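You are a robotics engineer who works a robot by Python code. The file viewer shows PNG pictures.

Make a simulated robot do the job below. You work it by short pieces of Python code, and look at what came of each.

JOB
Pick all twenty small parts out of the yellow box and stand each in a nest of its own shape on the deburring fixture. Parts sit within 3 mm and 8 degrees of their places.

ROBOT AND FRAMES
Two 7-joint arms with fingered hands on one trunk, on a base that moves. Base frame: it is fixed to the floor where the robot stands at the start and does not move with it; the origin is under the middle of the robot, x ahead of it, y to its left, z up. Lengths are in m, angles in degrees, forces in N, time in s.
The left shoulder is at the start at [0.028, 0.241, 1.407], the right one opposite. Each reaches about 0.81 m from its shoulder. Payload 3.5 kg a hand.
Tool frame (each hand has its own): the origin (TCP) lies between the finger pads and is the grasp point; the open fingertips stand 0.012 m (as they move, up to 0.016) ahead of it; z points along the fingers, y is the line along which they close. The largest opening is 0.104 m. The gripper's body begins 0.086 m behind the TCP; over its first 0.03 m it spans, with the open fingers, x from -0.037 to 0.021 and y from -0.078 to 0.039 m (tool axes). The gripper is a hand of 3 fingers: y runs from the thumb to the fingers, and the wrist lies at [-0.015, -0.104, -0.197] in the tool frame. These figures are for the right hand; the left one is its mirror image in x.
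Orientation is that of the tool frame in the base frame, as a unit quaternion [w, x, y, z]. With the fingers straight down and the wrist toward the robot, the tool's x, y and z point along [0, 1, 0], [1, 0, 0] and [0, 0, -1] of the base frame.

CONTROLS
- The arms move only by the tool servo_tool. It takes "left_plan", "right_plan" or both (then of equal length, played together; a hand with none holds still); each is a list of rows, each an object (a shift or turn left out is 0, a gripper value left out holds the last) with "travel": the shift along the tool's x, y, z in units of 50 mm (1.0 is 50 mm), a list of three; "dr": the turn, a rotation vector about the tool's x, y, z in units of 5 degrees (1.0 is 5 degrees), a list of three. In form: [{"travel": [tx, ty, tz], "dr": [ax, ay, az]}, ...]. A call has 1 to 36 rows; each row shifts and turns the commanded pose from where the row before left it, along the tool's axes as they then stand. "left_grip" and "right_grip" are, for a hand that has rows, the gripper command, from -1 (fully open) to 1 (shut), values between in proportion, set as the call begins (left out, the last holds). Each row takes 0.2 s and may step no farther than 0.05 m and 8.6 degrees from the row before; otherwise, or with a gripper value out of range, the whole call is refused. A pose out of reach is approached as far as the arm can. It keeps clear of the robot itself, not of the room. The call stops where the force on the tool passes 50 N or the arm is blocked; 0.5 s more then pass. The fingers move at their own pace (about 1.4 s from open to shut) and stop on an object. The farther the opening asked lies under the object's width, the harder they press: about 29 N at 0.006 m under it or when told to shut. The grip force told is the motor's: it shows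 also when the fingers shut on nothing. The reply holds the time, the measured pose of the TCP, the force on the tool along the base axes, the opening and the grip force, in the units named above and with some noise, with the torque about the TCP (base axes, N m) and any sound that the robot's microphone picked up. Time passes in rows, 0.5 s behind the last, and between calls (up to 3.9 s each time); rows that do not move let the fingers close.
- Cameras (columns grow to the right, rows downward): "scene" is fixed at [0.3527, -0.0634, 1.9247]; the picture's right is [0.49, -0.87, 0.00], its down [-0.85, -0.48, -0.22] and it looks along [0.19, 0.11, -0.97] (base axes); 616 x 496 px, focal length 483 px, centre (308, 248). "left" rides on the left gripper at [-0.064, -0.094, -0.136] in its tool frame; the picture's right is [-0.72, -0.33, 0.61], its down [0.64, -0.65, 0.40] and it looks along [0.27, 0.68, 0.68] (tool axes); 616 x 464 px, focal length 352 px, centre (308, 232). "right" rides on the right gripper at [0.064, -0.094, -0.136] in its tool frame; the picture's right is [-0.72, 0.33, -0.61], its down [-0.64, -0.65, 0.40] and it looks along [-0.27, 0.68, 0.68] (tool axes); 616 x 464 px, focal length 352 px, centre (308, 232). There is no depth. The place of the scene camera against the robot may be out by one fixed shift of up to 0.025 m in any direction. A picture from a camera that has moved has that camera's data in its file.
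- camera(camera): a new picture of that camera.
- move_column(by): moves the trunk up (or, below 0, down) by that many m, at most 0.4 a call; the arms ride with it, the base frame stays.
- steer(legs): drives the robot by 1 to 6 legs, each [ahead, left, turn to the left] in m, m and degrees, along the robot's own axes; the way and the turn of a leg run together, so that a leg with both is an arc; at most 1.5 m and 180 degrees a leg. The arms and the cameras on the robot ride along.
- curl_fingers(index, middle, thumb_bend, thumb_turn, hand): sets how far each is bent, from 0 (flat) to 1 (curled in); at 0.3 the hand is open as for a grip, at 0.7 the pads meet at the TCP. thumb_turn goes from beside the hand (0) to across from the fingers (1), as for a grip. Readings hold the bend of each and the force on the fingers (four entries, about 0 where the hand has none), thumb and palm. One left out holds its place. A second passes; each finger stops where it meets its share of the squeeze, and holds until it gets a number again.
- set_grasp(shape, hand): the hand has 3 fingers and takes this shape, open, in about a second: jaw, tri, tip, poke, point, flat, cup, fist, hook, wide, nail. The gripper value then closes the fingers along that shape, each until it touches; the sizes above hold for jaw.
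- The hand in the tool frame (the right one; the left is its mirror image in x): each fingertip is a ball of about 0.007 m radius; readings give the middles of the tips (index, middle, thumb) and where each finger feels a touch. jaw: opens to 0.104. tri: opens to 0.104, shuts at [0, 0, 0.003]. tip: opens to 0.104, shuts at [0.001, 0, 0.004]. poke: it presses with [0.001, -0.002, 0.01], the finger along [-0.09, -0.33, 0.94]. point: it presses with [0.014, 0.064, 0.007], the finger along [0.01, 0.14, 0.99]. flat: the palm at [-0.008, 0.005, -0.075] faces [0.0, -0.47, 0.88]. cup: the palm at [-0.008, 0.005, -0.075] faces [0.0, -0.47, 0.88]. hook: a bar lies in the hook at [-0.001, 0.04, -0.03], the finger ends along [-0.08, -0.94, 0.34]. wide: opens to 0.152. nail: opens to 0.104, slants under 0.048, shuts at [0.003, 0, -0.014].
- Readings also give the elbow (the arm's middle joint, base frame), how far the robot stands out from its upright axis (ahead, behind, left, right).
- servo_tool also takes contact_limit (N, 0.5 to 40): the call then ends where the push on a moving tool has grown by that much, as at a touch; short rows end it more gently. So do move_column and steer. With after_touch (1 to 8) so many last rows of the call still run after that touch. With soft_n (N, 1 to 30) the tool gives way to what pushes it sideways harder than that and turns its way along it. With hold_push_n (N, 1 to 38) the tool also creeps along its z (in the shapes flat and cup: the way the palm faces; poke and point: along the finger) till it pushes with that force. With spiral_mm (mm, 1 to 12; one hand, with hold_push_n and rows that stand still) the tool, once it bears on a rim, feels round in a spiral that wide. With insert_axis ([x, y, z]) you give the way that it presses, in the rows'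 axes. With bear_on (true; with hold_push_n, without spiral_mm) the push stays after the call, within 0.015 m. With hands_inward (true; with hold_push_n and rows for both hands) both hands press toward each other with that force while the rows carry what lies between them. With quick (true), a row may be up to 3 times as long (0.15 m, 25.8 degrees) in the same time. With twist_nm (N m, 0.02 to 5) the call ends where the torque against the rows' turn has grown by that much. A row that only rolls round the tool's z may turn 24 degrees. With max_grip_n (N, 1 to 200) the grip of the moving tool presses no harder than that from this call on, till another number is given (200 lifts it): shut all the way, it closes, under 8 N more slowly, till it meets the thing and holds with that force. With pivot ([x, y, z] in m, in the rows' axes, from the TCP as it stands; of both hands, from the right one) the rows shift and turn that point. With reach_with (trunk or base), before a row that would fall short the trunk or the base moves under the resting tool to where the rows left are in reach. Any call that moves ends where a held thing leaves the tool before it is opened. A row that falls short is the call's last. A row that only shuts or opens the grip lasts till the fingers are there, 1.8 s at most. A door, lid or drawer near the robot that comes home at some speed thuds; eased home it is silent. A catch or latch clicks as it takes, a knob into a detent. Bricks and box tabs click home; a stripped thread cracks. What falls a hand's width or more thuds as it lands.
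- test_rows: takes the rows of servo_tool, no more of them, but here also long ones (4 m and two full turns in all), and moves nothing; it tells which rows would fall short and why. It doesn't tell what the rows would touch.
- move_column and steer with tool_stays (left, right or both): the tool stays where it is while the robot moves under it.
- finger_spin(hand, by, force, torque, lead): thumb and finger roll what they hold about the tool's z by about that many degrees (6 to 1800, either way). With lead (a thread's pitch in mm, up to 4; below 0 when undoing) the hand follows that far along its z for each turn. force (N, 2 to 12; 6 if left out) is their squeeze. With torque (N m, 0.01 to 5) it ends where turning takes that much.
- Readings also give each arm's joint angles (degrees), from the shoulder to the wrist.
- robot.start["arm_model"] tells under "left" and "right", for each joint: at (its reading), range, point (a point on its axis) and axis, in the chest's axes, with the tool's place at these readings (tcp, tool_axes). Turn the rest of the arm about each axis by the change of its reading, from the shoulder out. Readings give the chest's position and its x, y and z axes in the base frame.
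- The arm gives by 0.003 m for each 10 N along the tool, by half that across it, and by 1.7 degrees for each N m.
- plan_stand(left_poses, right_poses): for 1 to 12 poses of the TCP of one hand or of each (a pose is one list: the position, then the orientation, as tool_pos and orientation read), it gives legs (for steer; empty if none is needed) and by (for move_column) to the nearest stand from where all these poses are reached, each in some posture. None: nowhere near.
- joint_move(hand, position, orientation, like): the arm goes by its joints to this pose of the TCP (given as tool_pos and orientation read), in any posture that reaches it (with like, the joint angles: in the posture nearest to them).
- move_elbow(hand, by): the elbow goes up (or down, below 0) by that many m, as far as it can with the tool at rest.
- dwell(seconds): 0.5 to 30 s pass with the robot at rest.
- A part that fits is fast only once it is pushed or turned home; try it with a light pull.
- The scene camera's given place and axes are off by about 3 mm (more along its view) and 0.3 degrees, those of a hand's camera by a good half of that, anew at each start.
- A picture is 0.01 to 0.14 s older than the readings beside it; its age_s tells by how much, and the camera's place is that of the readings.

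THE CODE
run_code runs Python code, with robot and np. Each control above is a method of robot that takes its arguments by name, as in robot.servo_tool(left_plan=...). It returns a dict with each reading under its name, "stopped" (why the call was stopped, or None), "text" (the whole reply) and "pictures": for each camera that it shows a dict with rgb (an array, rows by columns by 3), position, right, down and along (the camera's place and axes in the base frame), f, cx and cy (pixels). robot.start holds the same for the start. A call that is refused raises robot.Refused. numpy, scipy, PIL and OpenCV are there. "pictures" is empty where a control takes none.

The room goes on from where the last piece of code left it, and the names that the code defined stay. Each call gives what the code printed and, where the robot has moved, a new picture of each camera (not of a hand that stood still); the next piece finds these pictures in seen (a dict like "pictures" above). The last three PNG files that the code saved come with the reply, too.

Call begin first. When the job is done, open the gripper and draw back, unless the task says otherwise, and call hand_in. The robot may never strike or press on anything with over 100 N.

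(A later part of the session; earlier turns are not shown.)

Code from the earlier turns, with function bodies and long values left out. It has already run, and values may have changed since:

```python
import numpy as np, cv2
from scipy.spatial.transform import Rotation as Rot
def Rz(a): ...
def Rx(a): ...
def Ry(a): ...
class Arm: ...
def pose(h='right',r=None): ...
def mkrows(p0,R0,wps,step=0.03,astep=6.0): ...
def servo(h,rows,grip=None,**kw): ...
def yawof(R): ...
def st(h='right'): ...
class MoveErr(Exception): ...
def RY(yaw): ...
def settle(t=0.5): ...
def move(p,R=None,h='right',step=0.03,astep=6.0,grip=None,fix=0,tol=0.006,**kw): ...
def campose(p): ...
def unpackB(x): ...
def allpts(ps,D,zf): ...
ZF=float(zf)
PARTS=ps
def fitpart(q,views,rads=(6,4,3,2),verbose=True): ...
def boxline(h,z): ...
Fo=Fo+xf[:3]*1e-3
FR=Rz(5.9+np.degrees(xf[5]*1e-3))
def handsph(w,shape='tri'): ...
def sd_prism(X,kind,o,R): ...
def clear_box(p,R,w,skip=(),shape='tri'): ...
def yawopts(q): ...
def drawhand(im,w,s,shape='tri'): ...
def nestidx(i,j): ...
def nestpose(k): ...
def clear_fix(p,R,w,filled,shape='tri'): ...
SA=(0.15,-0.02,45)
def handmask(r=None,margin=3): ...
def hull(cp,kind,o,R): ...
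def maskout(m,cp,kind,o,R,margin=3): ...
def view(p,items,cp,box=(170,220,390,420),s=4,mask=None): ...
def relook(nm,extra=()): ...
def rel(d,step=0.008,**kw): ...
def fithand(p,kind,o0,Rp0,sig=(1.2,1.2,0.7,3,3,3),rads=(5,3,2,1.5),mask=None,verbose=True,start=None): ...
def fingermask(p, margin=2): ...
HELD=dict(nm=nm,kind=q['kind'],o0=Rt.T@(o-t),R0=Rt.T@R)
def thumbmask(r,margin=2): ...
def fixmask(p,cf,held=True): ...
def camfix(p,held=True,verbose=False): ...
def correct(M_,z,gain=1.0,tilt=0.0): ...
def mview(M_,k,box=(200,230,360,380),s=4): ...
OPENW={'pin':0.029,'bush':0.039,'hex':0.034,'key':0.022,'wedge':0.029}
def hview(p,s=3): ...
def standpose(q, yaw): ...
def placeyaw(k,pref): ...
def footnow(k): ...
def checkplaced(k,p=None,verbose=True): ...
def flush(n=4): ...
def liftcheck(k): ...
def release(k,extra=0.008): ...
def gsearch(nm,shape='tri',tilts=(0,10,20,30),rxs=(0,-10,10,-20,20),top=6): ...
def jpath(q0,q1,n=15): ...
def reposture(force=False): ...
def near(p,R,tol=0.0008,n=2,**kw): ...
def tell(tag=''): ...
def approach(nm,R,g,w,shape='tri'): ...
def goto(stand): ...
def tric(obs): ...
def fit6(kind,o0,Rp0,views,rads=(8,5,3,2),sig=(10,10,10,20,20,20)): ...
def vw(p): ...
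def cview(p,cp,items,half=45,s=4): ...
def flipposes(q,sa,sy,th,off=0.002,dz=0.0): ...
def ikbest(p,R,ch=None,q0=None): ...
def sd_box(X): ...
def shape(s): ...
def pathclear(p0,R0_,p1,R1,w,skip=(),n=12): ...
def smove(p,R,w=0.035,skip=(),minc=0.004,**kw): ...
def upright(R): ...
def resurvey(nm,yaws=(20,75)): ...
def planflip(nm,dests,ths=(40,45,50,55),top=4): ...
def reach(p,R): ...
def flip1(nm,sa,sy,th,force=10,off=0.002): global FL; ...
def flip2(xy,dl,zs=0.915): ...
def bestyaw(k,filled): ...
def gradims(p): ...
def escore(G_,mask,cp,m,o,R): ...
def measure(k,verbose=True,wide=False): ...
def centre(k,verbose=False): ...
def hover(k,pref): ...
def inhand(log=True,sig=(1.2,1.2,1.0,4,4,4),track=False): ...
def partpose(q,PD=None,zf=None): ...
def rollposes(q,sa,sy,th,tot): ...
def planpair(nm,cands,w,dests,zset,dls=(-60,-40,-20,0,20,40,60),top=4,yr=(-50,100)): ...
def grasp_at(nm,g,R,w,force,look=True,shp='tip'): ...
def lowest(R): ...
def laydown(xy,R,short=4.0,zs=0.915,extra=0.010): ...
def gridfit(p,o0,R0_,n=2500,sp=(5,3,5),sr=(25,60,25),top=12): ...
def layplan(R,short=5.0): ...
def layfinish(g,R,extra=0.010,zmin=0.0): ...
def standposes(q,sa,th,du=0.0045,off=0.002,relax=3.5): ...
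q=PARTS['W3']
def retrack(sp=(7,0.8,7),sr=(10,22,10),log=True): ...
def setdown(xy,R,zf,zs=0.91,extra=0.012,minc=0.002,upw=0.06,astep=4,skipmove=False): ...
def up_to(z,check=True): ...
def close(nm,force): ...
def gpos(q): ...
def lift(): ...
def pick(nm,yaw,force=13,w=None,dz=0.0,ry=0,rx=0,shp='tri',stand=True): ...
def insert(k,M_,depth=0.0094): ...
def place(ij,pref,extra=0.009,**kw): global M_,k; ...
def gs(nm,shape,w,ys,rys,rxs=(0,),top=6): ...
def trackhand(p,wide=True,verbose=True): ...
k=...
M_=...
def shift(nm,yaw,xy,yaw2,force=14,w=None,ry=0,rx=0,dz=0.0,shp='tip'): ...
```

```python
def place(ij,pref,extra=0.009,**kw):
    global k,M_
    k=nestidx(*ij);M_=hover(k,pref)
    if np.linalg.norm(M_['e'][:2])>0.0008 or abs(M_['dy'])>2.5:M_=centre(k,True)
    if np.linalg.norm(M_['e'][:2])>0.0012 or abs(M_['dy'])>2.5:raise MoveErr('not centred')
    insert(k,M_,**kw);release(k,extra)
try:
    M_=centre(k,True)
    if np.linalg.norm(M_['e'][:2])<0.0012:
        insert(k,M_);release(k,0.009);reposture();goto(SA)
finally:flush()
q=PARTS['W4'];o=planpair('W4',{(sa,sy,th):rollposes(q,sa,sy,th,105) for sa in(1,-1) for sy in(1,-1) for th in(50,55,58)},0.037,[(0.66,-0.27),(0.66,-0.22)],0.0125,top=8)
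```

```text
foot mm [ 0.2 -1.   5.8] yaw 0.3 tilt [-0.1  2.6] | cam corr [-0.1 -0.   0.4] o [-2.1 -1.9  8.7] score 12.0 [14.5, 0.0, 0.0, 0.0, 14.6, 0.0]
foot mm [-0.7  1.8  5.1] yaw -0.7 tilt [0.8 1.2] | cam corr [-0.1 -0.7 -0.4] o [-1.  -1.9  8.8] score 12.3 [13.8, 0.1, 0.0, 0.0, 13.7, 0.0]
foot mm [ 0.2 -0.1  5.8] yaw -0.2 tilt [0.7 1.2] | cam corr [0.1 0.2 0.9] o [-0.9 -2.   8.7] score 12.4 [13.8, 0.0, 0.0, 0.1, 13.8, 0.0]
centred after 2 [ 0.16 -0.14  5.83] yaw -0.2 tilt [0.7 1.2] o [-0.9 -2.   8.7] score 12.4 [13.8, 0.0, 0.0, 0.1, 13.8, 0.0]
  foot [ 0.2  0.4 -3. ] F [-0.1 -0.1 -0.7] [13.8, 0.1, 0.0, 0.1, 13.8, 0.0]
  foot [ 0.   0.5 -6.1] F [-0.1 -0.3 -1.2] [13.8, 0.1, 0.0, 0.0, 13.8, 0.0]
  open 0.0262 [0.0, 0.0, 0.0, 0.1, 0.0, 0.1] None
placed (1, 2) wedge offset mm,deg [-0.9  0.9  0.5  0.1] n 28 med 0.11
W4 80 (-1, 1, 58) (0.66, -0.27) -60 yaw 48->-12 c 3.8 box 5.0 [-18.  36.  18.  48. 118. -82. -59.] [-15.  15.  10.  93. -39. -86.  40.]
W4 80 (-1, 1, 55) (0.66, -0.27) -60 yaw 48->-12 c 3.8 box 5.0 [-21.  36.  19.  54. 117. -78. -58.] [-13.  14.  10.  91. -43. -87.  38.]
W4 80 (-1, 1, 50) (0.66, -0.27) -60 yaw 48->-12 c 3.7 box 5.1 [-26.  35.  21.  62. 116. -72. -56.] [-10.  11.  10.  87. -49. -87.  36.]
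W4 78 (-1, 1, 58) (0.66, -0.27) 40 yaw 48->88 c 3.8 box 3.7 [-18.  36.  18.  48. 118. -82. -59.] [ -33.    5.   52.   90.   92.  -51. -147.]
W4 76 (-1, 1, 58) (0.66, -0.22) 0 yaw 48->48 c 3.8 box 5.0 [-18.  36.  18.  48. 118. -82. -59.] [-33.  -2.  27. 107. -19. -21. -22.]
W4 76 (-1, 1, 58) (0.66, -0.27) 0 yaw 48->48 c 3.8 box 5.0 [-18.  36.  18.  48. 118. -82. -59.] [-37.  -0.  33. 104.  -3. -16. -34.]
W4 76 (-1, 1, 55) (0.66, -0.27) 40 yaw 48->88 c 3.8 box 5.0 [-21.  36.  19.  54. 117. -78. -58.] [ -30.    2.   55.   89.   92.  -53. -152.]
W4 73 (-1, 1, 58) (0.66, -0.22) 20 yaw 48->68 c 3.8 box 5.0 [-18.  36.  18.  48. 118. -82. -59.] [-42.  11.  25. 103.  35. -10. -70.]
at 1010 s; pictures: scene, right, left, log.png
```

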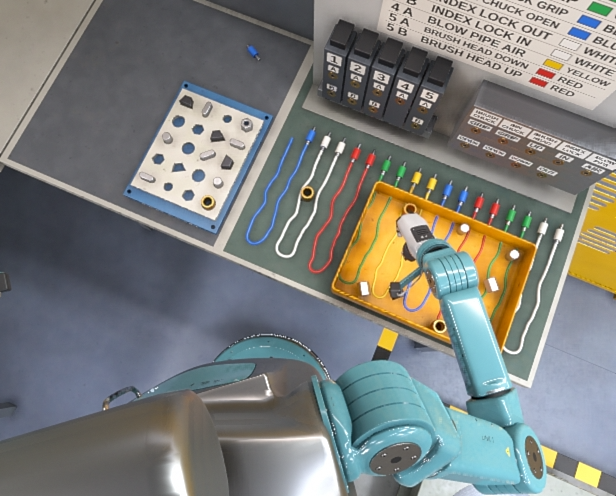

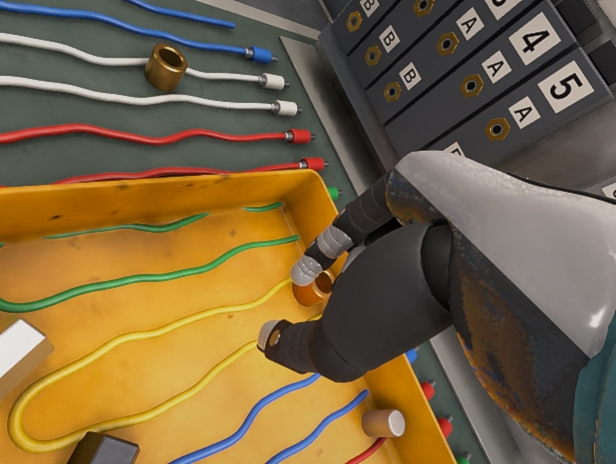

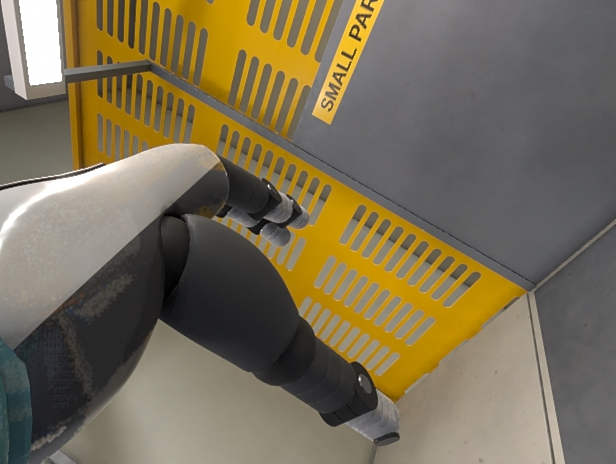

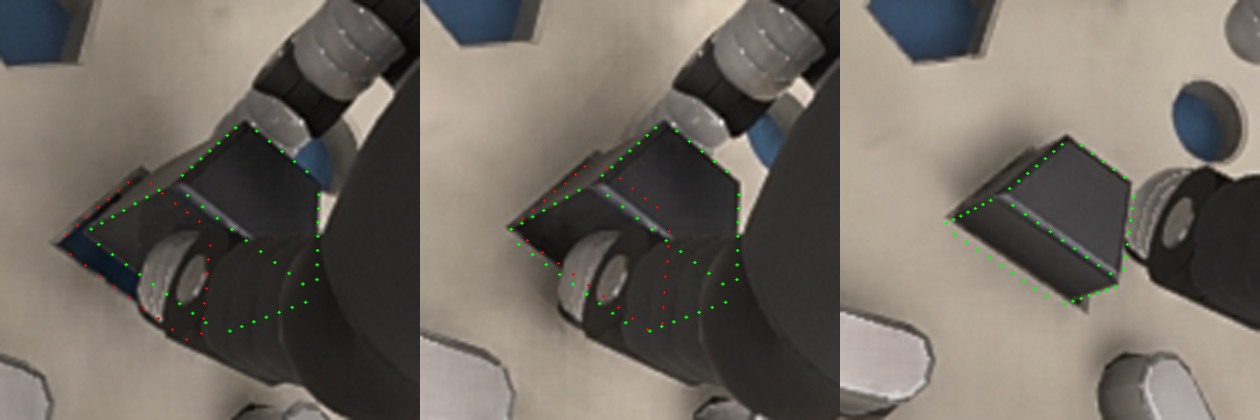

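```python
try:
    g,R,R2,c=rollposes(PARTS['W4'],-1,1,55,105);grasp_at('W4',g,R,0.037,15);up_to(0.895)
    R3=Rz(-66)@R2
    smove(np.array([0.64,-0.22,0.90]),Rz(-30)@RY(yawof(R)),step=0.012,astep=4);retrack()
    smove(np.array([0.66,-0.28,0.895])-R3@HELD['o'],R3,step=0.012,astep=4);retrack()
    L=layplan(pose()[1]);layfinish(L[3],L[4],zmin=0.0);resurvey('W4',(15,65))
finally:flush()
q=PARTS['W4']
o=planpair('W4',{(sa,th):standposes(q,sa,th) for sa in(1,-1) for th in(35,40,45)},0.028,[(0.65,-0.22),(0.66,-0.26)],0.016,top=4)
```

```text
grasp W4 yaw 48 clear 3.8 box
fitpart d [-1.11  1.74  1.19] n 32 med 0.27
err [-0.2  0.2 -0.6] q [-20.4, 33.5, 23.6, 53.9, 112.6, -80.0, -56.9]
grip t 1023.9 w 0.0219 gf 15.4 [14.6, 0.1, 0.1, 0.0, 14.5, 0.1] tips [[0.1, 17.4, 4.2], [-7.8, -2.7, -58.8], [0.6, -20.1, 3.1]] touch [[0.0, 13.0, 3.8], None, [-0.4, -15.0, 2.7]]
retrack score 13.1 moved [ 0.4 -0.4  0.8] [2.4 1.1 0.9] w 0.0219 [14.5, 0.0, 0.0, 0.0, 14.5, 0.0]
retrack score 13.4 moved [-0.1 -0.1  0.4] [-1.  -2.4 -0.7] w 0.0219 [14.3, 0.0, 0.1, 0.1, 14.2, 0.1]
retrack score 11.9 moved [ 0.   0.3 -0.6] [ 0.2  2.8 -0.8] w 0.021 [14.7, 0.0, 0.1, 0.0, 14.6, 0.0]
off flat by 5.6
45.0 (0.64, -0.26) 0 [ 0.6414 -0.256   0.8684] yaw -18 (np.float64(0.014412392511334797), 'box') (np.float64(0.00653961237746013), 'box') [ -9.   2.  19.  90. -55. -85.  34.]
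45.0 (0.66, -0.26) 0 [ 0.6614 -0.256   0.8684] yaw -18 (np.float64(0.014539612377460136), 'box') (np.float64(0.00653961237746013), 'box') [ -6.   4.  19.  87. -54. -84.  33.]
45.0 (0.68, -0.26) 0 [ 0.6814 -0.256   0.8684] yaw -18 (np.float64(0.014539612377460136), 'box') (np.float64(0.00653961237746013), 'box') [ -3.   6.  20.  83. -53. -84.  33.]
44.0 (0.64, -0.28) 0 [ 0.6414 -0.276   0.8684] yaw -18 (np.float64(0.014539612377460136), 'box') (np.float64(0.00653961237746013), 'box') [-11.   4.  20.  91. -53. -84.  34.]
down to -1.5 F [-0.4, -0.1, 1.3]
 t 1039.9 w 0.021 gf 15.3 [15.0, 0.0, 0.0, 0.0, 15.0, 0.0] tips [[-0.2, 18.2, 4.1], [-7.7, -2.0, -59.2], [-0.3, -18.6, 3.0]] touch [[0.2, 13.7, 4.3], None, [-0.2, -14.5, 2.7]]
open t 1041.9 w 0.0319 gf 0.1 [0.0, 0.1, 0.1, 0.0, 0.1, 0.0] tips [[0.2, 23.8, 4.4], [-8.9, -4.3, -48.2], [-0.5, -24.1, 3.3]] touch []
fitpart d [0.8  1.33 0.83] n 127 med 0.45
W4 {'kind': 'wedge', 'xy': array([ 0.6416, -0.2589]), 'ang': np.float64(-17.311870906996347), 'lying': 'side'}
W4 81 (-1, 35) (0.65, -0.22) -40 yaw 73->33 c 3.2 box 6.2 [-41.  11.  33. 110.  35. -41. -73.] [-11.  36.  37.  34. 107. -83. -58.]
W4 80 (-1, 35) (0.65, -0.22) -60 yaw 73->13 c 3.2 box 8.6 [-41.  11.  33. 110.  35. -41. -73.] [-22.  20.  51.  59. 104. -68. -43.]
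W4 76 (1, 35) (0.65, -0.22) -40 yaw 73->33 c 3.2 box 3.6 [ -9.  56.  -3.  48. 106. -78. -64.] [-32.  13.   4. 103. -57. -54.  29.]
W4 76 (1, 40) (0.65, -0.22) -20 yaw 73->53 c 3.2 box 8.5 [  1.  54.  -9.  34. 107. -85. -68.] [-38.   1.  23. 107. -31. -17. -10.]
at 1050 s; pictures: scene, right, log.png
```

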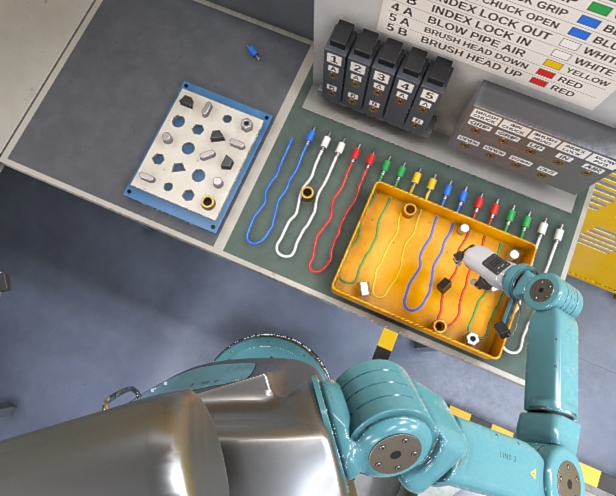

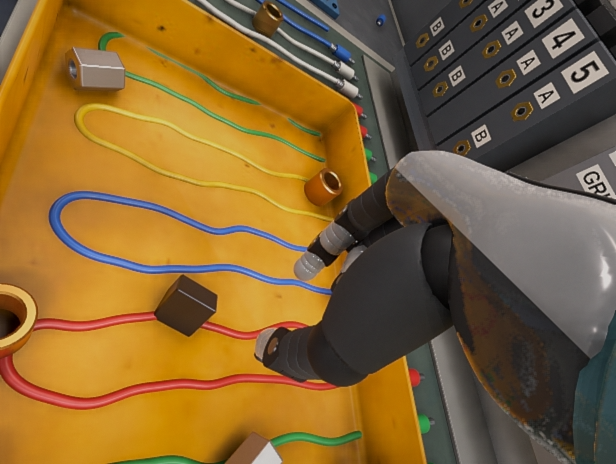

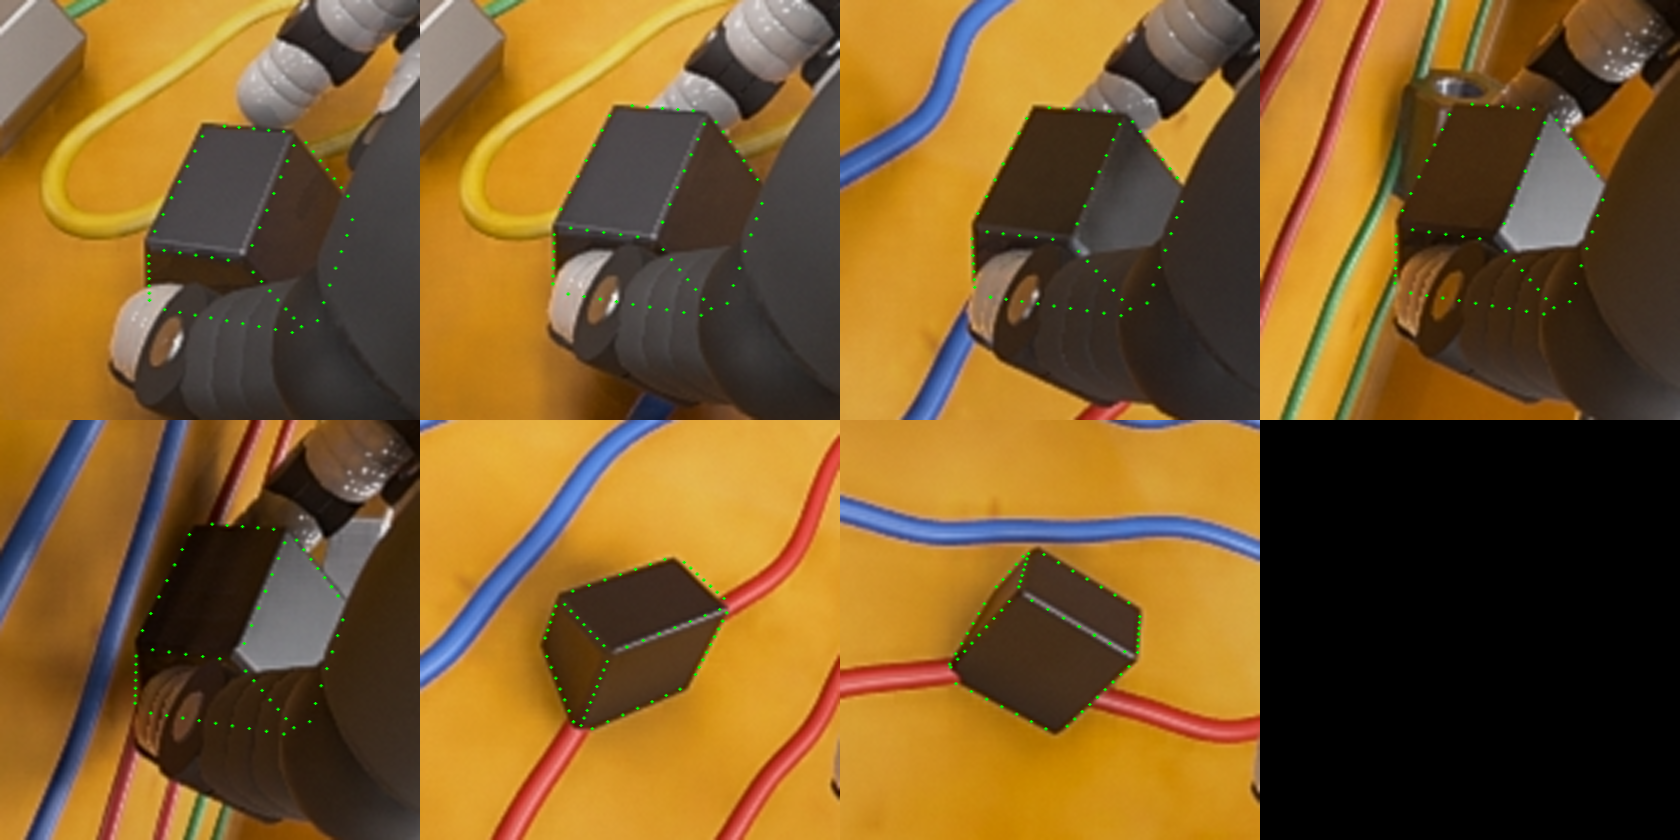

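```python
try:
    g,R,R2,c=standposes(PARTS['W4'],-1,35);grasp_at('W4',g,R,0.028,15);up_to(0.895)
    setdown(np.array([0.65,-0.22]),Rz(-55)@R2,ZF,zs=0.895);resurvey('W4',(65,15))
    pick('W4',PARTS['W4']['ang'],force=15,shp='tip');place((3,1),36)
    reposture();goto(SA)
finally:flush()
for nm in('H3','H4'):planflip(nm,[(0.64,-0.25),(0.66,-0.2)],top=4)
```

```text
grasp W4 yaw 73 clear 3.2 box
fitpart d [ 0.86 -0.44  0.88] n 41 med 0.32
err [-0.5 -0.5  2.3] q [-45.6, 18.4, 27.7, 110.7, 30.2, -35.6, -59.9]
grip t 1066.0 w 0.0169 gf 15.0 [14.6, 0.0, 0.1, 0.0, 14.2, 0.0] tips [[-0.2, 15.3, 3.7], [-8.1, -3.3, -59.4], [0.0, -13.8, 3.2]] touch [[0.4, 11.2, 2.9], None, [-0.3, -8.5, 2.5]]
retrack score 11.1 moved [-0.6 -0.3 -0.4] [2.9 2.  1.2] w 0.0169 [14.5, 0.0, 0.0, 0.1, 14.1, 0.0]
retrack score 13.1 moved [-0.9 -0.2  0.1] [ 0.5 -2.4  1.5] w 0.0155 [13.2, 0.1, 0.1, 0.1, 13.2, 0.1]
lean to take out 4.2
set clear 1.7 box
Traceback (most recent call last):
  File "code82", line 4, in <module>
    setdown(np.array([0.65,-0.22]),Rz(-55)@R2,ZF,zs=0.895);resurvey('W4',(65,15))
    ~~~~~~~^^^^^^^^^^^^^^^^^^^^^^^^^^^^^^^^^^^^^^^^^^^^^^^
  File "code73", line 24, in setdown
    if c[0]<minc:raise MoveErr('no room')
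                 ^^^^^^^^^^^^^^^^^^^^^^^^
MoveErr: no room
at 1075 s; pictures: scene, right, log.png
```

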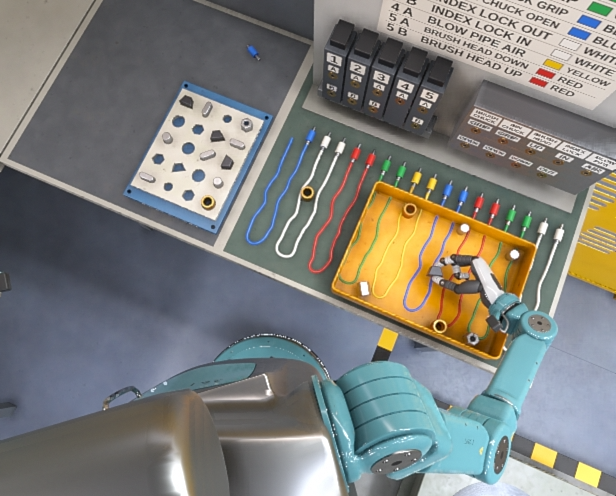

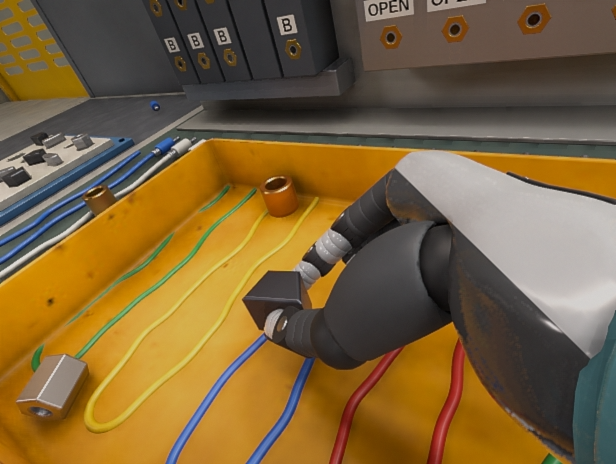

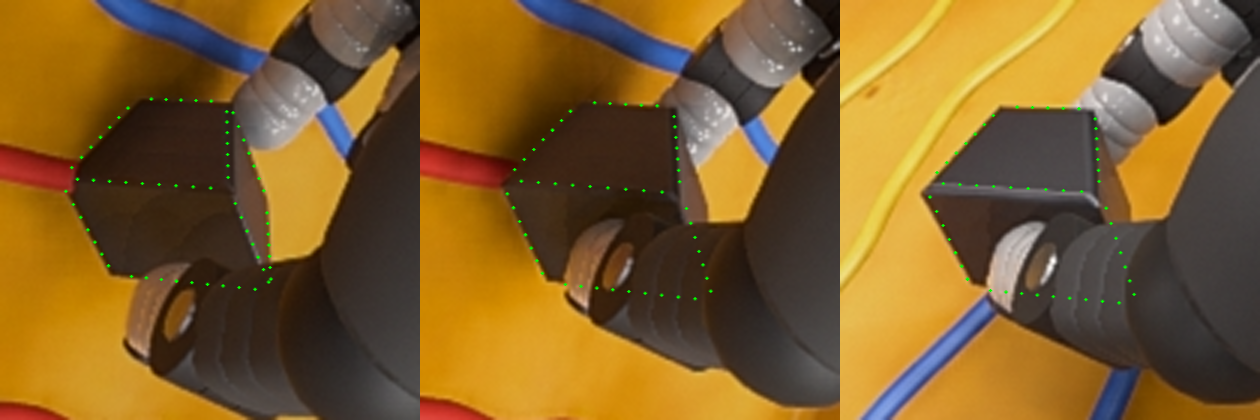

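```python
try:
    setdown(np.array([0.665,-0.165]),pose()[1],ZF,zs=0.89);resurvey('W4',(65,15))
    pick('W4',PARTS['W4']['ang'],force=15,shp='tip');place((3,1),36)
    reposture();goto(SA)
finally:flush()
for nm in('H3','H4'):planflip(nm,[(0.64,-0.25),(0.66,-0.2)],top=4)
```

```text
retrack score 13.3 moved [ 0.1  0.1 -0.4] [ 0.5 -0.4  1.1] w 0.0149 [13.4, 0.0, 0.0, 0.1, 13.4, 0.0]
lean to take out 5.3
set clear 7.3 box
STOPPED: stopped in row 6 (right hand): the force on the tool changed by as much as was asked; the commanded pose now lies on the row's line, as far along as the tool got
down to -0.4 F [0.3, 0.2, 0.2]
open t 1082.3 w 0.0291 gf 0.1 [0.0, 0.0, 0.0, 0.1, 0.1, 0.1] tips [[0.4, 21.5, 3.9], [-9.1, -4.4, -47.0], [0.1, -23.4, 3.2]] touch []
fitpart d [ 0.89 -1.22 -0.37] n 102 med 0.45
W4 {'kind': 'wedge', 'xy': array([ 0.667 , -0.1648]), 'ang': np.float64(21.937233889369747), 'lying': False, 'zf': 0.8520915086519425}
approach W4 yaw 22 clear 11.9 box
fitpart d [-0.25  0.85  0.67] n 36 med 0.27
at grasp, err mm [-0.1 -0.5  1. ] open 0.0291
grip t 1103.8 w 0.0151 gf 15.1 [13.7, 0.1, 0.1, 0.0, 13.8, 0.1] tips [[0.0, 12.0, 3.8], [-9.3, -3.1, -58.3], [-0.1, -16.6, 2.1]] touch [[-0.3, 7.6, 3.9], None, [-0.5, -12.1, 2.8]]
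track score 13.1 o [ 1.5 -2.3 10. ] rot since pick [ 0.6  2.6 -0.5] w 0.0151 [13.8, 0.1, 0.0, 0.0, 13.8, 0.0]
place (3, 1) yaw 35.4 clear 25.0 (2, 0)
foot mm [ 1.5 -0.5 45.8] yaw -0.2 tilt [-1.   3.5] | cam corr [ 0.2 -0.2  0.1] o [ 1.7 -2.  10. ] score 12.7 [14.7, 0.0, 0.0, 0.0, 14.6, 0.1]
foot mm [-0.2  0.1 26.3] yaw -0.3 tilt [-1.8  3.7] | cam corr [-0.3  0.3  0.5] o [ 1.4 -1.7 10.2] score 11.8 [14.9, 0.0, 0.0, 0.1, 14.7, 0.0]
centred after 0 [-0.18  0.29  6.19] yaw -0.1 tilt [0.4 1.6] o [ 1.8 -2.4  9.7] score 11.9 [14.8, 0.0, 0.0, 0.1, 14.7, 0.0]
  foot [-0.4  0.5 -4. ] F [-0.4 -0.3 -1. ] [14.5, 0.0, 0.0, 0.0, 14.9, 0.0]
  foot [-0.4  0.4 -6.4] F [-0.5 -0.2 -1. ] [14.7, 0.1, 0.0, 0.1, 14.9, 0.1]
  open 0.0266 [0.0, 0.0, 0.0, 0.1, 0.0, 0.0] None
placed (3, 1) wedge offset mm,deg [-0.8  0.6  0.9  0.3] n 34 med 0.16
H3 78 (1, -1, 45, (0.64, -0.25), 30) yaw -46->-16 c 5.3 8.5 [  7.  17.  34.  65. -44. -89.  43.] [-35.   4.  48.  88.  93. -34. -19.]
H3 77 (1, -1, 40, (0.64, -0.25), 30) yaw -46->-16 c 5.3 8.5 [  3.  18.  33.  71. -37. -89.  45.] [-34.   5.  49.  83. 104. -37. -28.]
H3 77 (1, -1, 50, (0.64, -0.25), 30) yaw -46->-16 c 5.3 8.5 [ 11.  17.  34.  58. -49. -88.  43.] [-35.   3.  49.  93.  79. -33. -10.]
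H3 76 (1, -1, 50, (0.66, -0.2), 30) yaw -46->-16 c 5.3 8.5 [ 11.  17.  34.  58. -49. -88.  43.] [-32.   4.  42.  96.  65. -29.   5.]
H4 63 (1, 1, 40, (0.64, -0.25), -30) yaw 126->96 c 3.4 8.5 [ 20.  47. -43.  57. 103. -90. -80.] [ -30.    1.   55.   90.   92.  -59. -155.]
H4 60 (1, 1, 40, (0.66, -0.2), -60) yaw 126->66 c 3.4 8.5 [ 20.  47. -43.  57. 103. -90. -80.] [-41.  13.  18. 104. -24. -11. -11.]
H4 54 (1, 1, 40, (0.64, -0.25), -60) yaw 126->66 c 3.4 8.5 [ 20.  47. -43.  57. 103. -90. -80.] [ -36.   68.  -41.  103.  119.   61. -100.]
at 1138 s; pictures: scene, right, left, log.png
```

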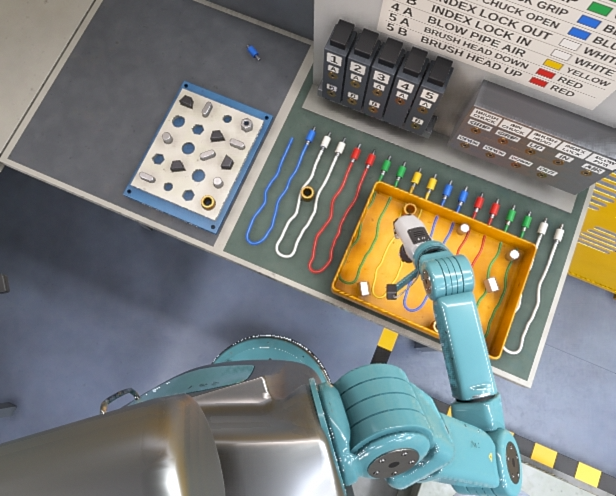

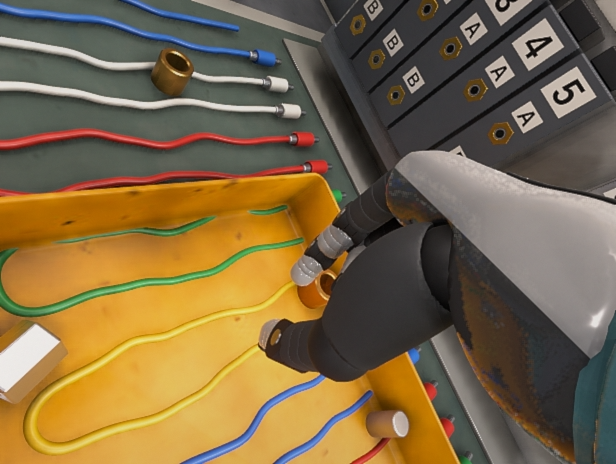

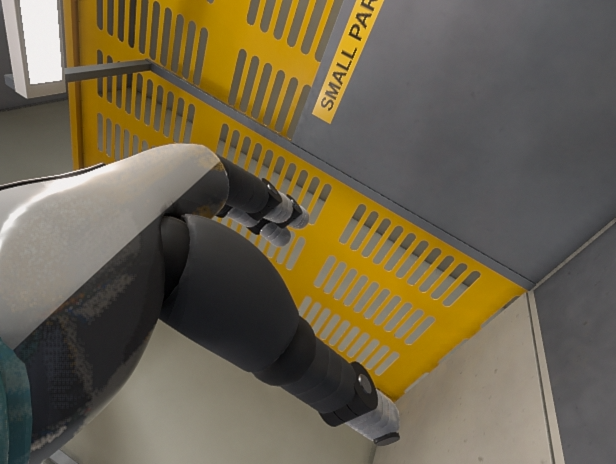

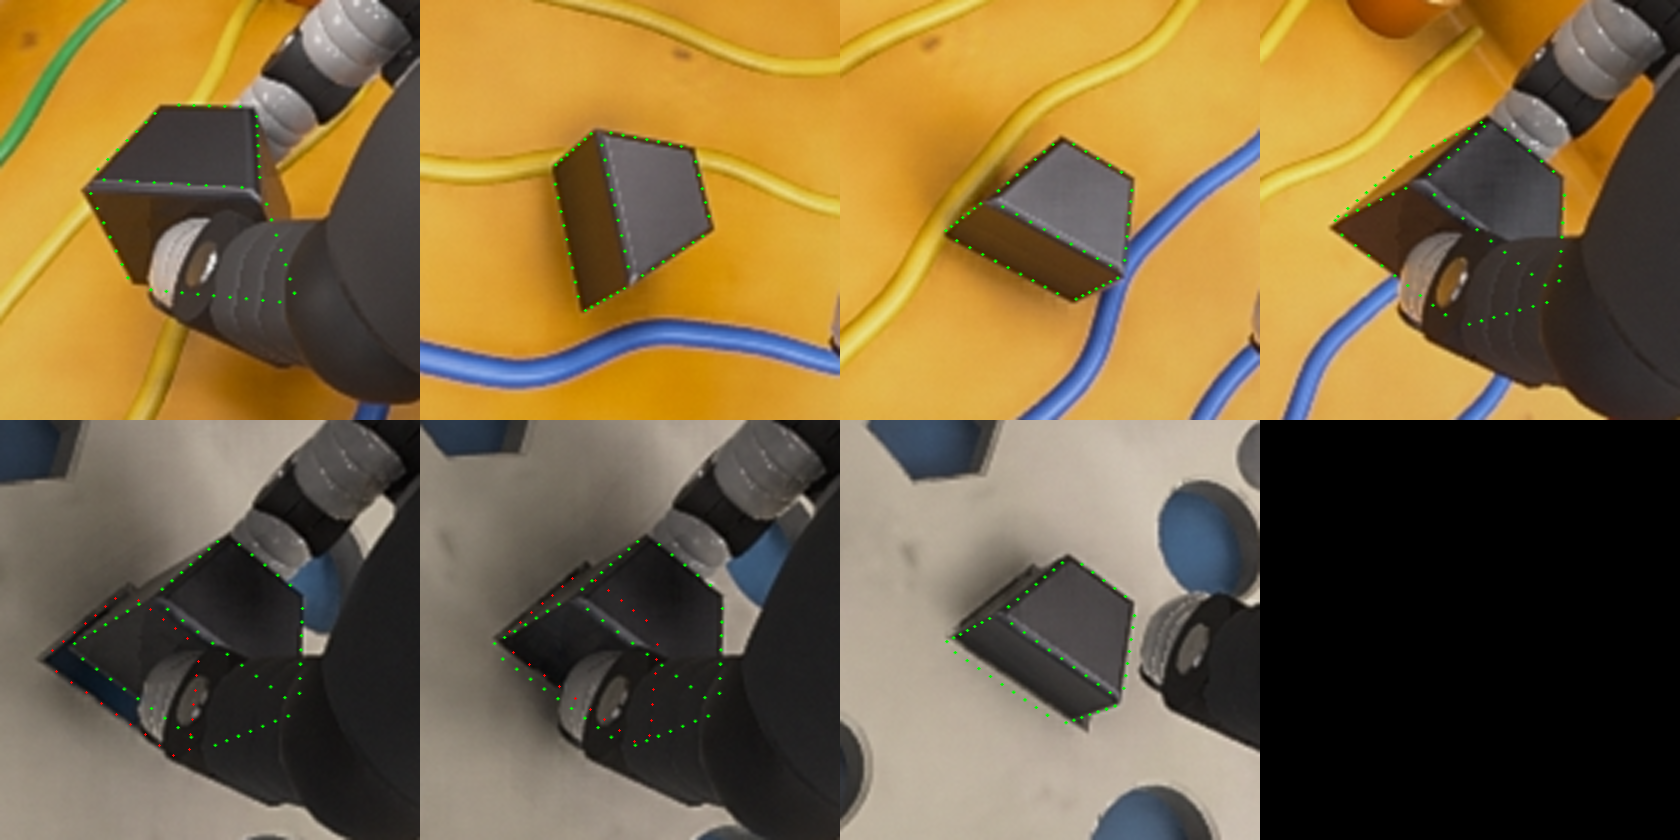

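```python
def near(p,R,tol=0.0008,n=2,**kw):
    for k in range(n+2):
        settle();p0,R0_=pose();e=np.linalg.norm(p0-p)
        if e<(tol if k<n else 1.5*tol) and np.degrees(Rot.from_matrix(R0_.T@R).magnitude())<(0.6 if k<2 else 1.2):break
        g=0.7 if k<2 else 0.5;r=servo('right',mkrows(p0,R0_,[(p0+g*(p-p0),R0_@Rot.from_rotvec((g if k<2 else 0)*Rot.from_matrix(R0_.T@R).as_rotvec()).as_matrix())]),**kw)
        if r['stopped']:break
def fliphex(nm,sa,sy,th,xy,dl):
    g,R,R2,c=flipposes(PARTS[nm],sa,sy,th,off=0.0015,dz=0.0);grasp_at(nm,g,R,0.038,10);up_to(0.888)
    setdown(np.array(xy),Rz(dl)@R2,ZF,zs=0.888,astep=5,extra=0.014);resurvey(nm,(65,15))
try:
    fliphex('H3',1,-1,45,(0.66,-0.2),30)
finally:flush()
```

```text
grasp H3 yaw -46 clear 4.8 box
fitpart d [-1.48 -2.23  0.58] n 50 med 0.43
err [-0.8 -0.1  0.8] q [1.8, 26.0, 19.4, 65.5, -27.4, -95.1, 51.7]
grip t 1157.7 w 0.0138 gf 10.1 [5.8, 0.9, 0.0, 0.0, 6.0, 0.0] tips [[2.5, 9.9, 2.0], [-8.5, -2.1, -58.4], [1.9, -8.8, 1.4]] touch [[0.5, 8.9, -5.8], [-6.8, 8.4, -28.6], [1.2, -13.0, -18.7]]
retrack score 8.0 moved [-5.   0.1 -8.4] [6.3 7.4 1.2] w 0.0134 [7.1, 1.0, 0.1, 0.0, 7.1, 0.0]
retrack score 8.7 moved [-1.9 -0.3 -0.3] [  4.8 -11.7  -4.1] w 0.012 [7.2, 0.8, 0.0, 0.1, 7.1, 0.0]
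lean to take out 8.0
set clear 3.3 box
down to -1.6 F [-0.1, 0.5, -0.7]
open t 1170.7 w 0.0279 gf 0.1 [0.0, 0.1, 0.1, 0.0, 0.3, 0.0] tips [[0.7, 21.5, 4.3], [-9.1, -4.4, -46.9], [0.0, -21.2, 3.3]] touch [None, None, [-6.2, -23.0, 10.9]]
fitpart d [ 1.4  -2.85 -2.62] n 117 med 0.43
H3 {'kind': 'hex', 'xy': array([ 0.6621, -0.2042]), 'ang': np.float64(171.1248133427799), 'lying': False, 'zf': 0.8520915086519425}
at 1181 s; pictures: scene, right, log.png
```

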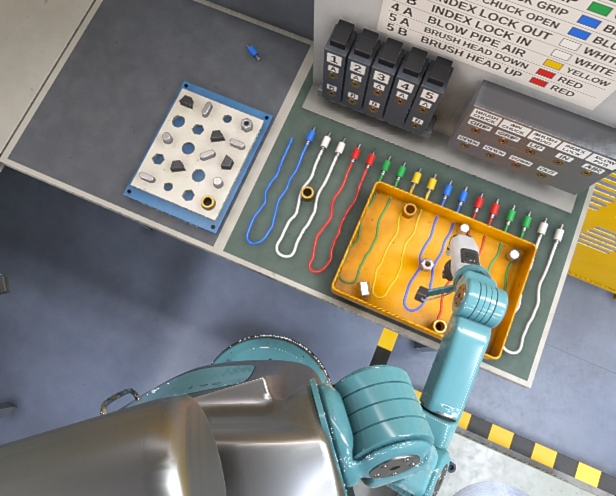

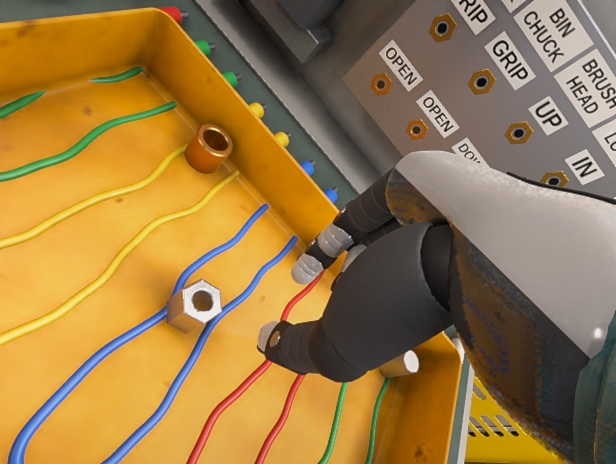

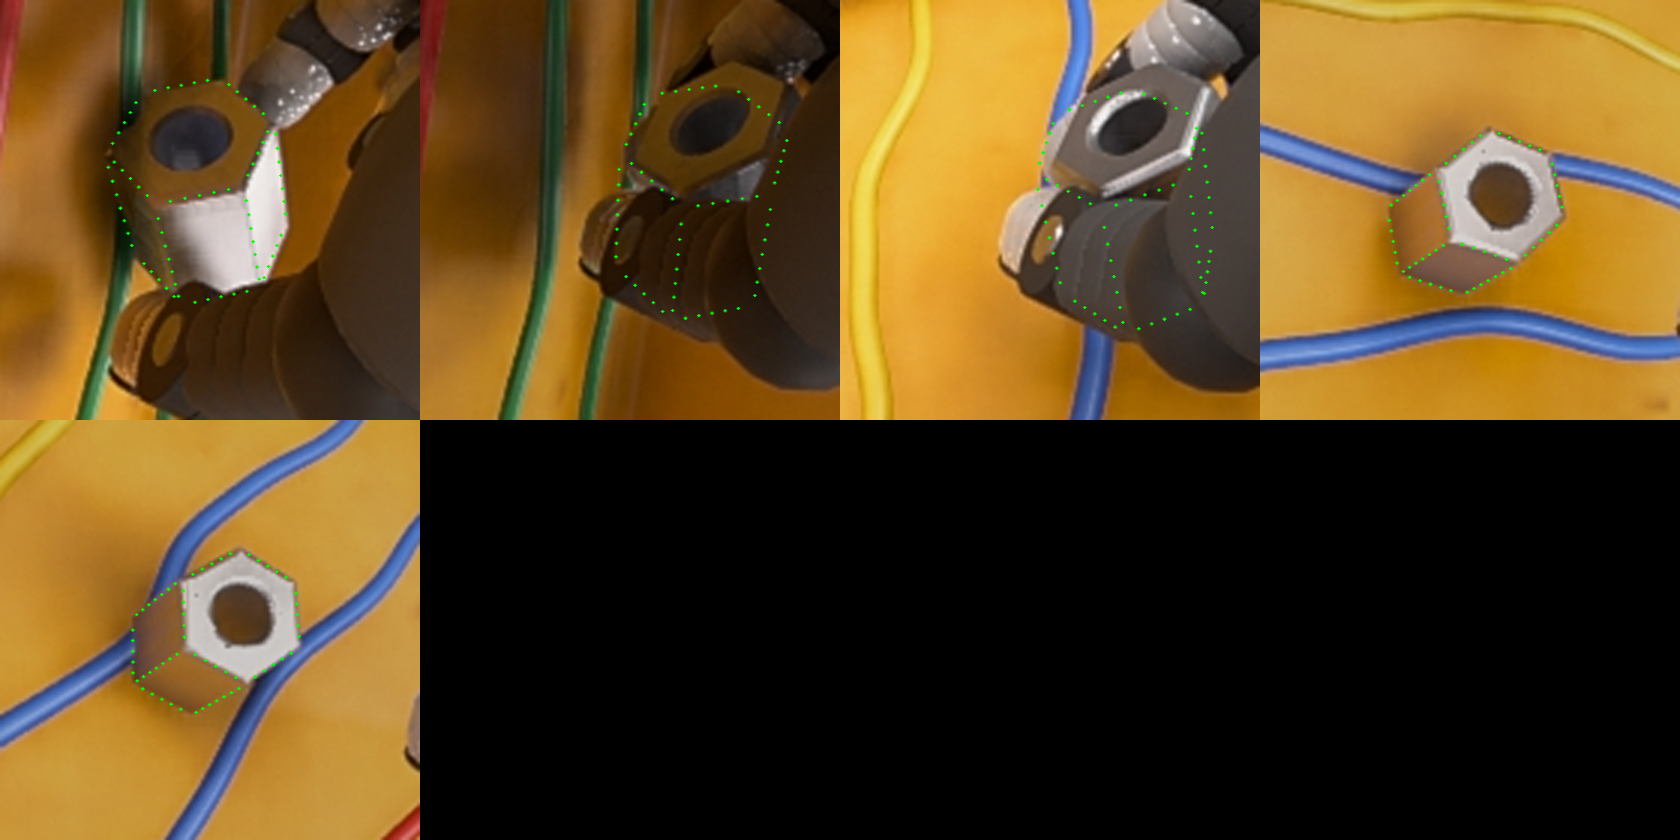

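```python
OPENW['hex']=0.033
try:
    pick('H3',PARTS['H3']['ang']-90,force=15,shp='tip');place((1,1),81,extra=0.008)
    reposture();goto(SA)
finally:flush()
```

```text
approach H3 yaw 81 clear 12.5 box
fitpart d [1.1  0.16 0.58] n 47 med 0.18
at grasp, err mm [-0.6  0.1  0.3] open 0.0331
grip t 1193.5 w 0.0206 gf 15.3 [13.3, 0.0, 0.1, 0.0, 13.3, 0.0] tips [[0.6, 15.1, 3.6], [-9.3, -1.8, -58.4], [-0.6, -18.3, 3.0]] touch [[1.2, 10.6, 3.7], None, [-0.2, -12.7, 3.4]]
track score 11.3 o [-0.7 -0.6 10.4] rot since pick [1.9 2.5 0.3] w 0.0206 [13.3, 0.0, 0.0, 0.0, 13.2, 0.0]
place (1, 1) yaw 81.1 clear 6.3 (1, 2)
foot mm [-0.7 -0.8 47. ] yaw -0.1 tilt [ 0.9 -0.7] | cam corr [ 0.1 -0.5 -0.1] o [ 0.6 -0.7 10.2] score 11.9 [13.0, 0.0, 0.0, 0.1, 13.2, 0.0]
foot mm [ 0.7 -0.8 27.1] yaw 0.2 tilt [0.8 0. ] | cam corr [ 0.3  0.2 -0.2] o [ 0.3 -0.7 10.3] score 10.9 [13.2, 0.0, 0.0, 0.0, 13.2, 0.0]
centred after 5 [-0.11  1.23  5.76] yaw -0.1 tilt [ 1.3 -0.9] o [ 0.8 -0.7 10.3] score 11.5 [13.2, 0.0, 0.1, 0.0, 13.2, 0.0]
foot mm [-0.1  1.1  5.7] yaw -0.1 tilt [ 1.3 -0.7] | cam corr [-0.1 -0.9  0.7] o [ 0.8 -0.7 10.4] score 11.6 [13.2, 0.0, 0.0, 0.1, 13.2, 0.0]
foot mm [0.4 0.  5.4] yaw -0.2 tilt [ 1.3 -0.6] | cam corr [-0.  -0.4  0.3] o [ 0.7 -0.7 10.3] score 11.9 [13.3, 0.0, 0.0, 0.0, 13.3, 0.1]
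centred after 1 [0.36 0.04 5.44] yaw -0.2 tilt [ 1.3 -0.6] o [ 0.7 -0.7 10.3] score 11.9 [13.3, 0.0, 0.0, 0.0, 13.3, 0.1]
STOPPED: stopped in row 6 (right hand): the force on the tool changed by as much as was asked; the commanded pose now lies on the row's line, as far along as the tool got
  foot [-0.2 -0.1 -1.3] F [-1.1  0.6 -0.2] [14.7, 0.0, 0.0, 0.0, 13.8, 0.0]
foot mm [ 1.2 -1.4  4.7] yaw -0.0 tilt [ 0.4 -0.4] | cam corr [-0.1 -0.3  0.1] o [-0.4 -0.7 10.2] score 11.2 [14.0, 0.1, 0.0, 0.1, 14.2, 0.0]
  foot [-0.4  0.2  4.2] F [-0.   0.2 -0.6] [14.0, 0.0, 0.0, 0.1, 14.2, 0.0]
  foot [-0.2  1.  -3. ] F [-0.4 -0.9 -0.8] [13.2, 0.1, 0.0, 0.0, 14.4, 0.1]
  foot [ 0.2  0.8 -7.8] F [-0.6 -0.3 -1.1] [13.5, 0.0, 0.0, 0.0, 14.0, 0.1]
  open 0.0291 [0.0, 0.0, 0.0, 0.0, 0.0, 0.0] None
placed (1, 1) hex offset mm,deg [ 0.8  0.8 -1.4 -2.1] n 36 med 0.52
reposture skipped [0.625  0.3565 1.0398] [0.752  0.482  1.2877]
at 1243 s; pictures: scene, right, left, log.png
```

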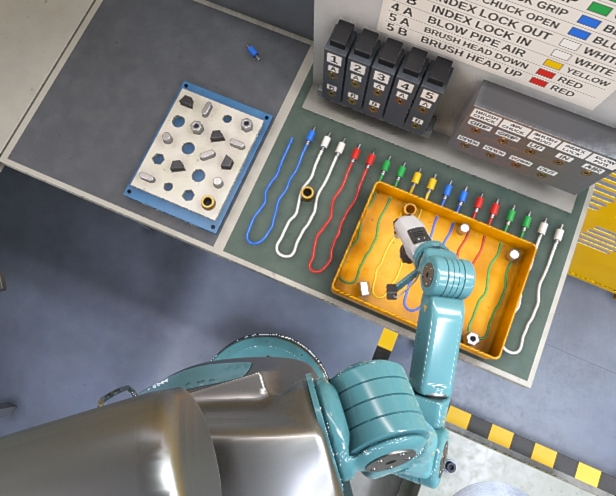

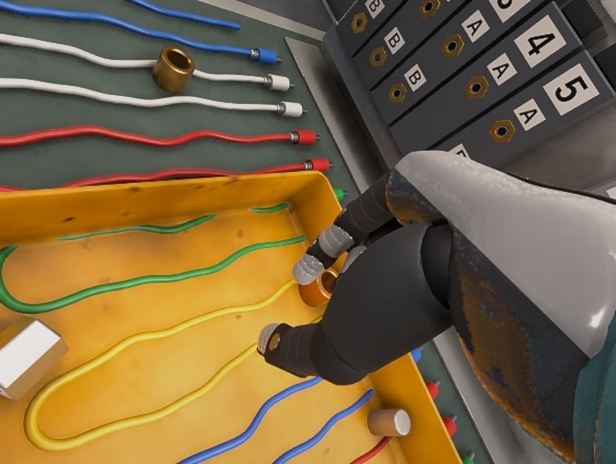

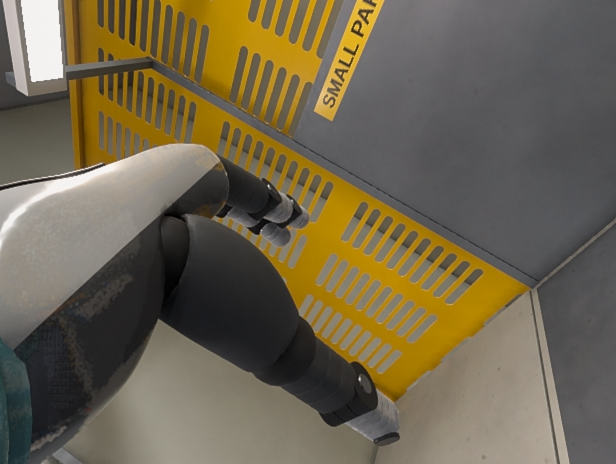

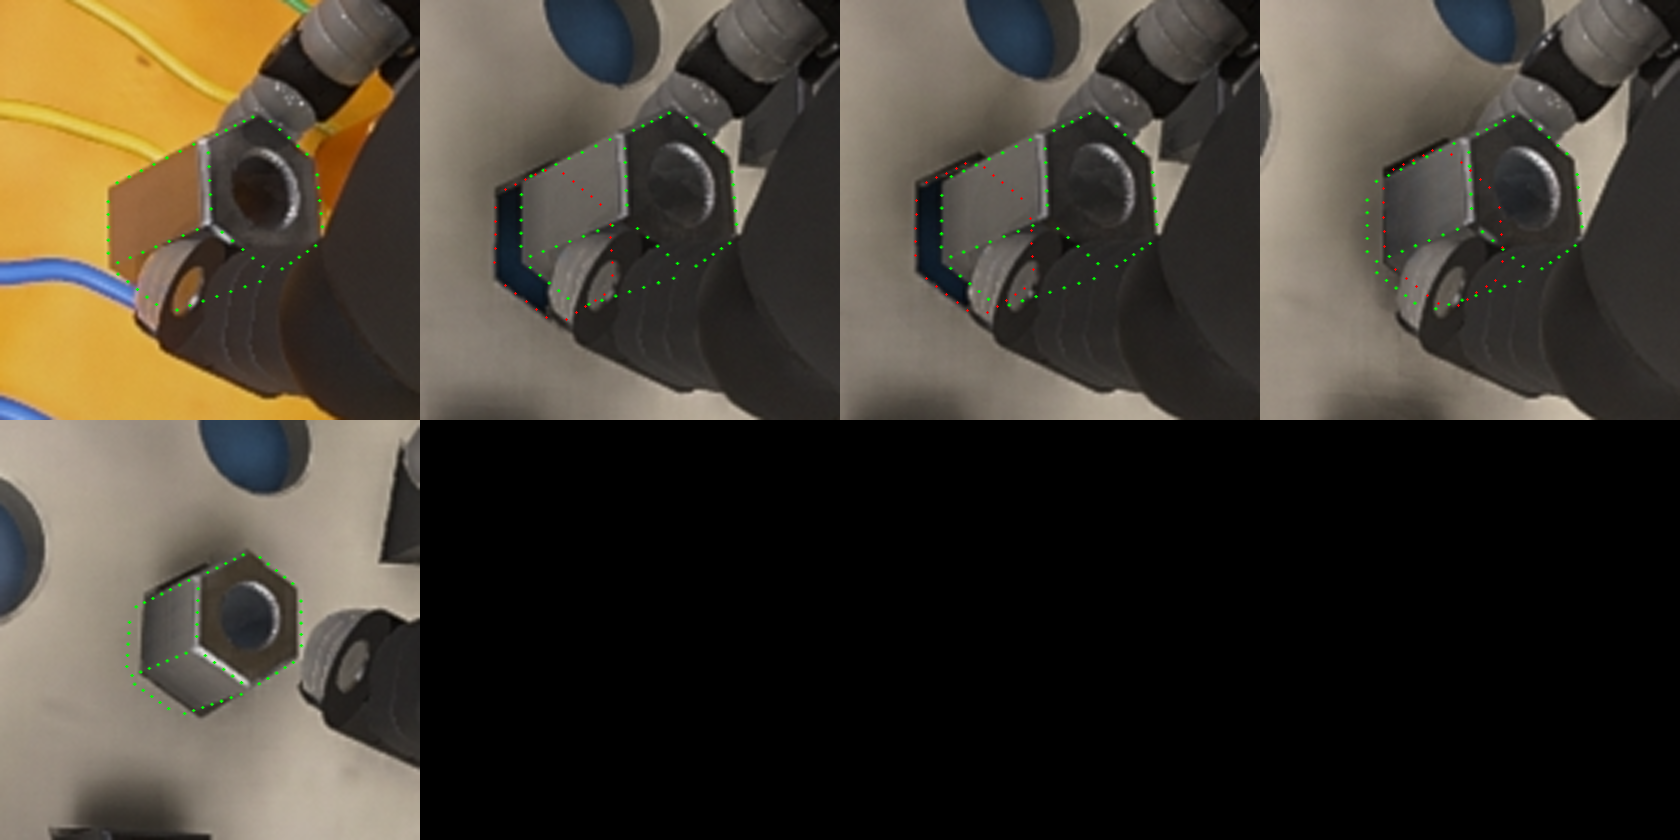

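```python
st()
q=PARTS['H4']
for sa,sy,th in((1,1,40),(1,1,45),(1,-1,40),(1,-1,45)):
    g,R,R2,c=flipposes(q,sa,sy,th,off=0.0015)
    print(sa,sy,th,'yaw %.0f'%yawof(R),clear_box(g,R,0.037,('H4',),'tip'),ikbest(g,R))
    print(robot.test_rows(right_plan=mkrows(*pose(),[(np.r_[g[:2],0.96],R),(g,R)],0.05,8))['text'][:300])
```

```text
right t 1243.2 p [ 0.6494 -0.127   0.9568] yaw 40.3 z [-0.0008 -0.0018 -1.    ] F [-0.5, 0.5, 0.6] w 0.0291 gf 0.1 q [-24.5, 10.6, 37.6, 122.8, -143.0, 70.7, 159.9] base [0.1554, -0.0154, 45.3]
1 1 40 yaw 126 (np.float64(0.00348135637778761), 'box') (25, array([ 18.4022,  47.3146, -41.6406,  58.3476, 102.4201, -89.75  , -80.1056]))
every row is in reach
right fingertips at the last pose, as now bent (base frame): [[0.536, -0.089, 0.865], [0.584, -0.087, 0.899], [0.563, -0.125, 0.865]]
1 1 45 yaw 126 (np.float64(-0.0009063121583594465), 'box') (np.float64(22.43959992025526), array([ 25.0257,  44.9744, -50.4381,  49.3229, 106.6867, -92.5604, -81.6692]))
every row is in reach
right fingertips at the last pose, as now bent (base frame): [[0.536, -0.089, 0.865], [0.587, -0.085, 0.895], [0.563, -0.125, 0.865]]
1 -1 40 yaw -54 (np.float64(-0.0009556863691230748), 'box') (np.float64(17.23551112902939), array([  56.0233,   40.7046, -109.1331,   82.1943,   75.5887,  -97.7645,  139.0273]))
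right hand would fall short: row 3, 4, 5, 6, 7, 8, 9, 10, 11, 12, 13, 14, 15 (row 3: joint 5, 7 at its end (1 is at the shoulder); short by 0.007 m and 8.0 degrees; another posture of the arm reaches the last pose; with reach_with the robot looks for a place from which the rows are in reach)
right f
1 -1 45 yaw -54 (np.float64(-0.00446211062913222), 'box') (np.float64(17.074447096505025), array([  57.4416,   37.4708, -112.4071,   76.0807,   80.6683,  -97.9256,  133.3709]))
right hand would fall short: row 3, 4, 5, 6, 7, 8, 9, 10, 11, 12, 13, 14, 15 (row 3: joint 5, 7 at its end (1 is at the shoulder); short by 0.007 m and 8.0 degrees; another posture of the arm reaches the last pose; with reach_with the robot looks for a place from which the rows are in reach)
right f
at 1243 s; pictures: scene
```

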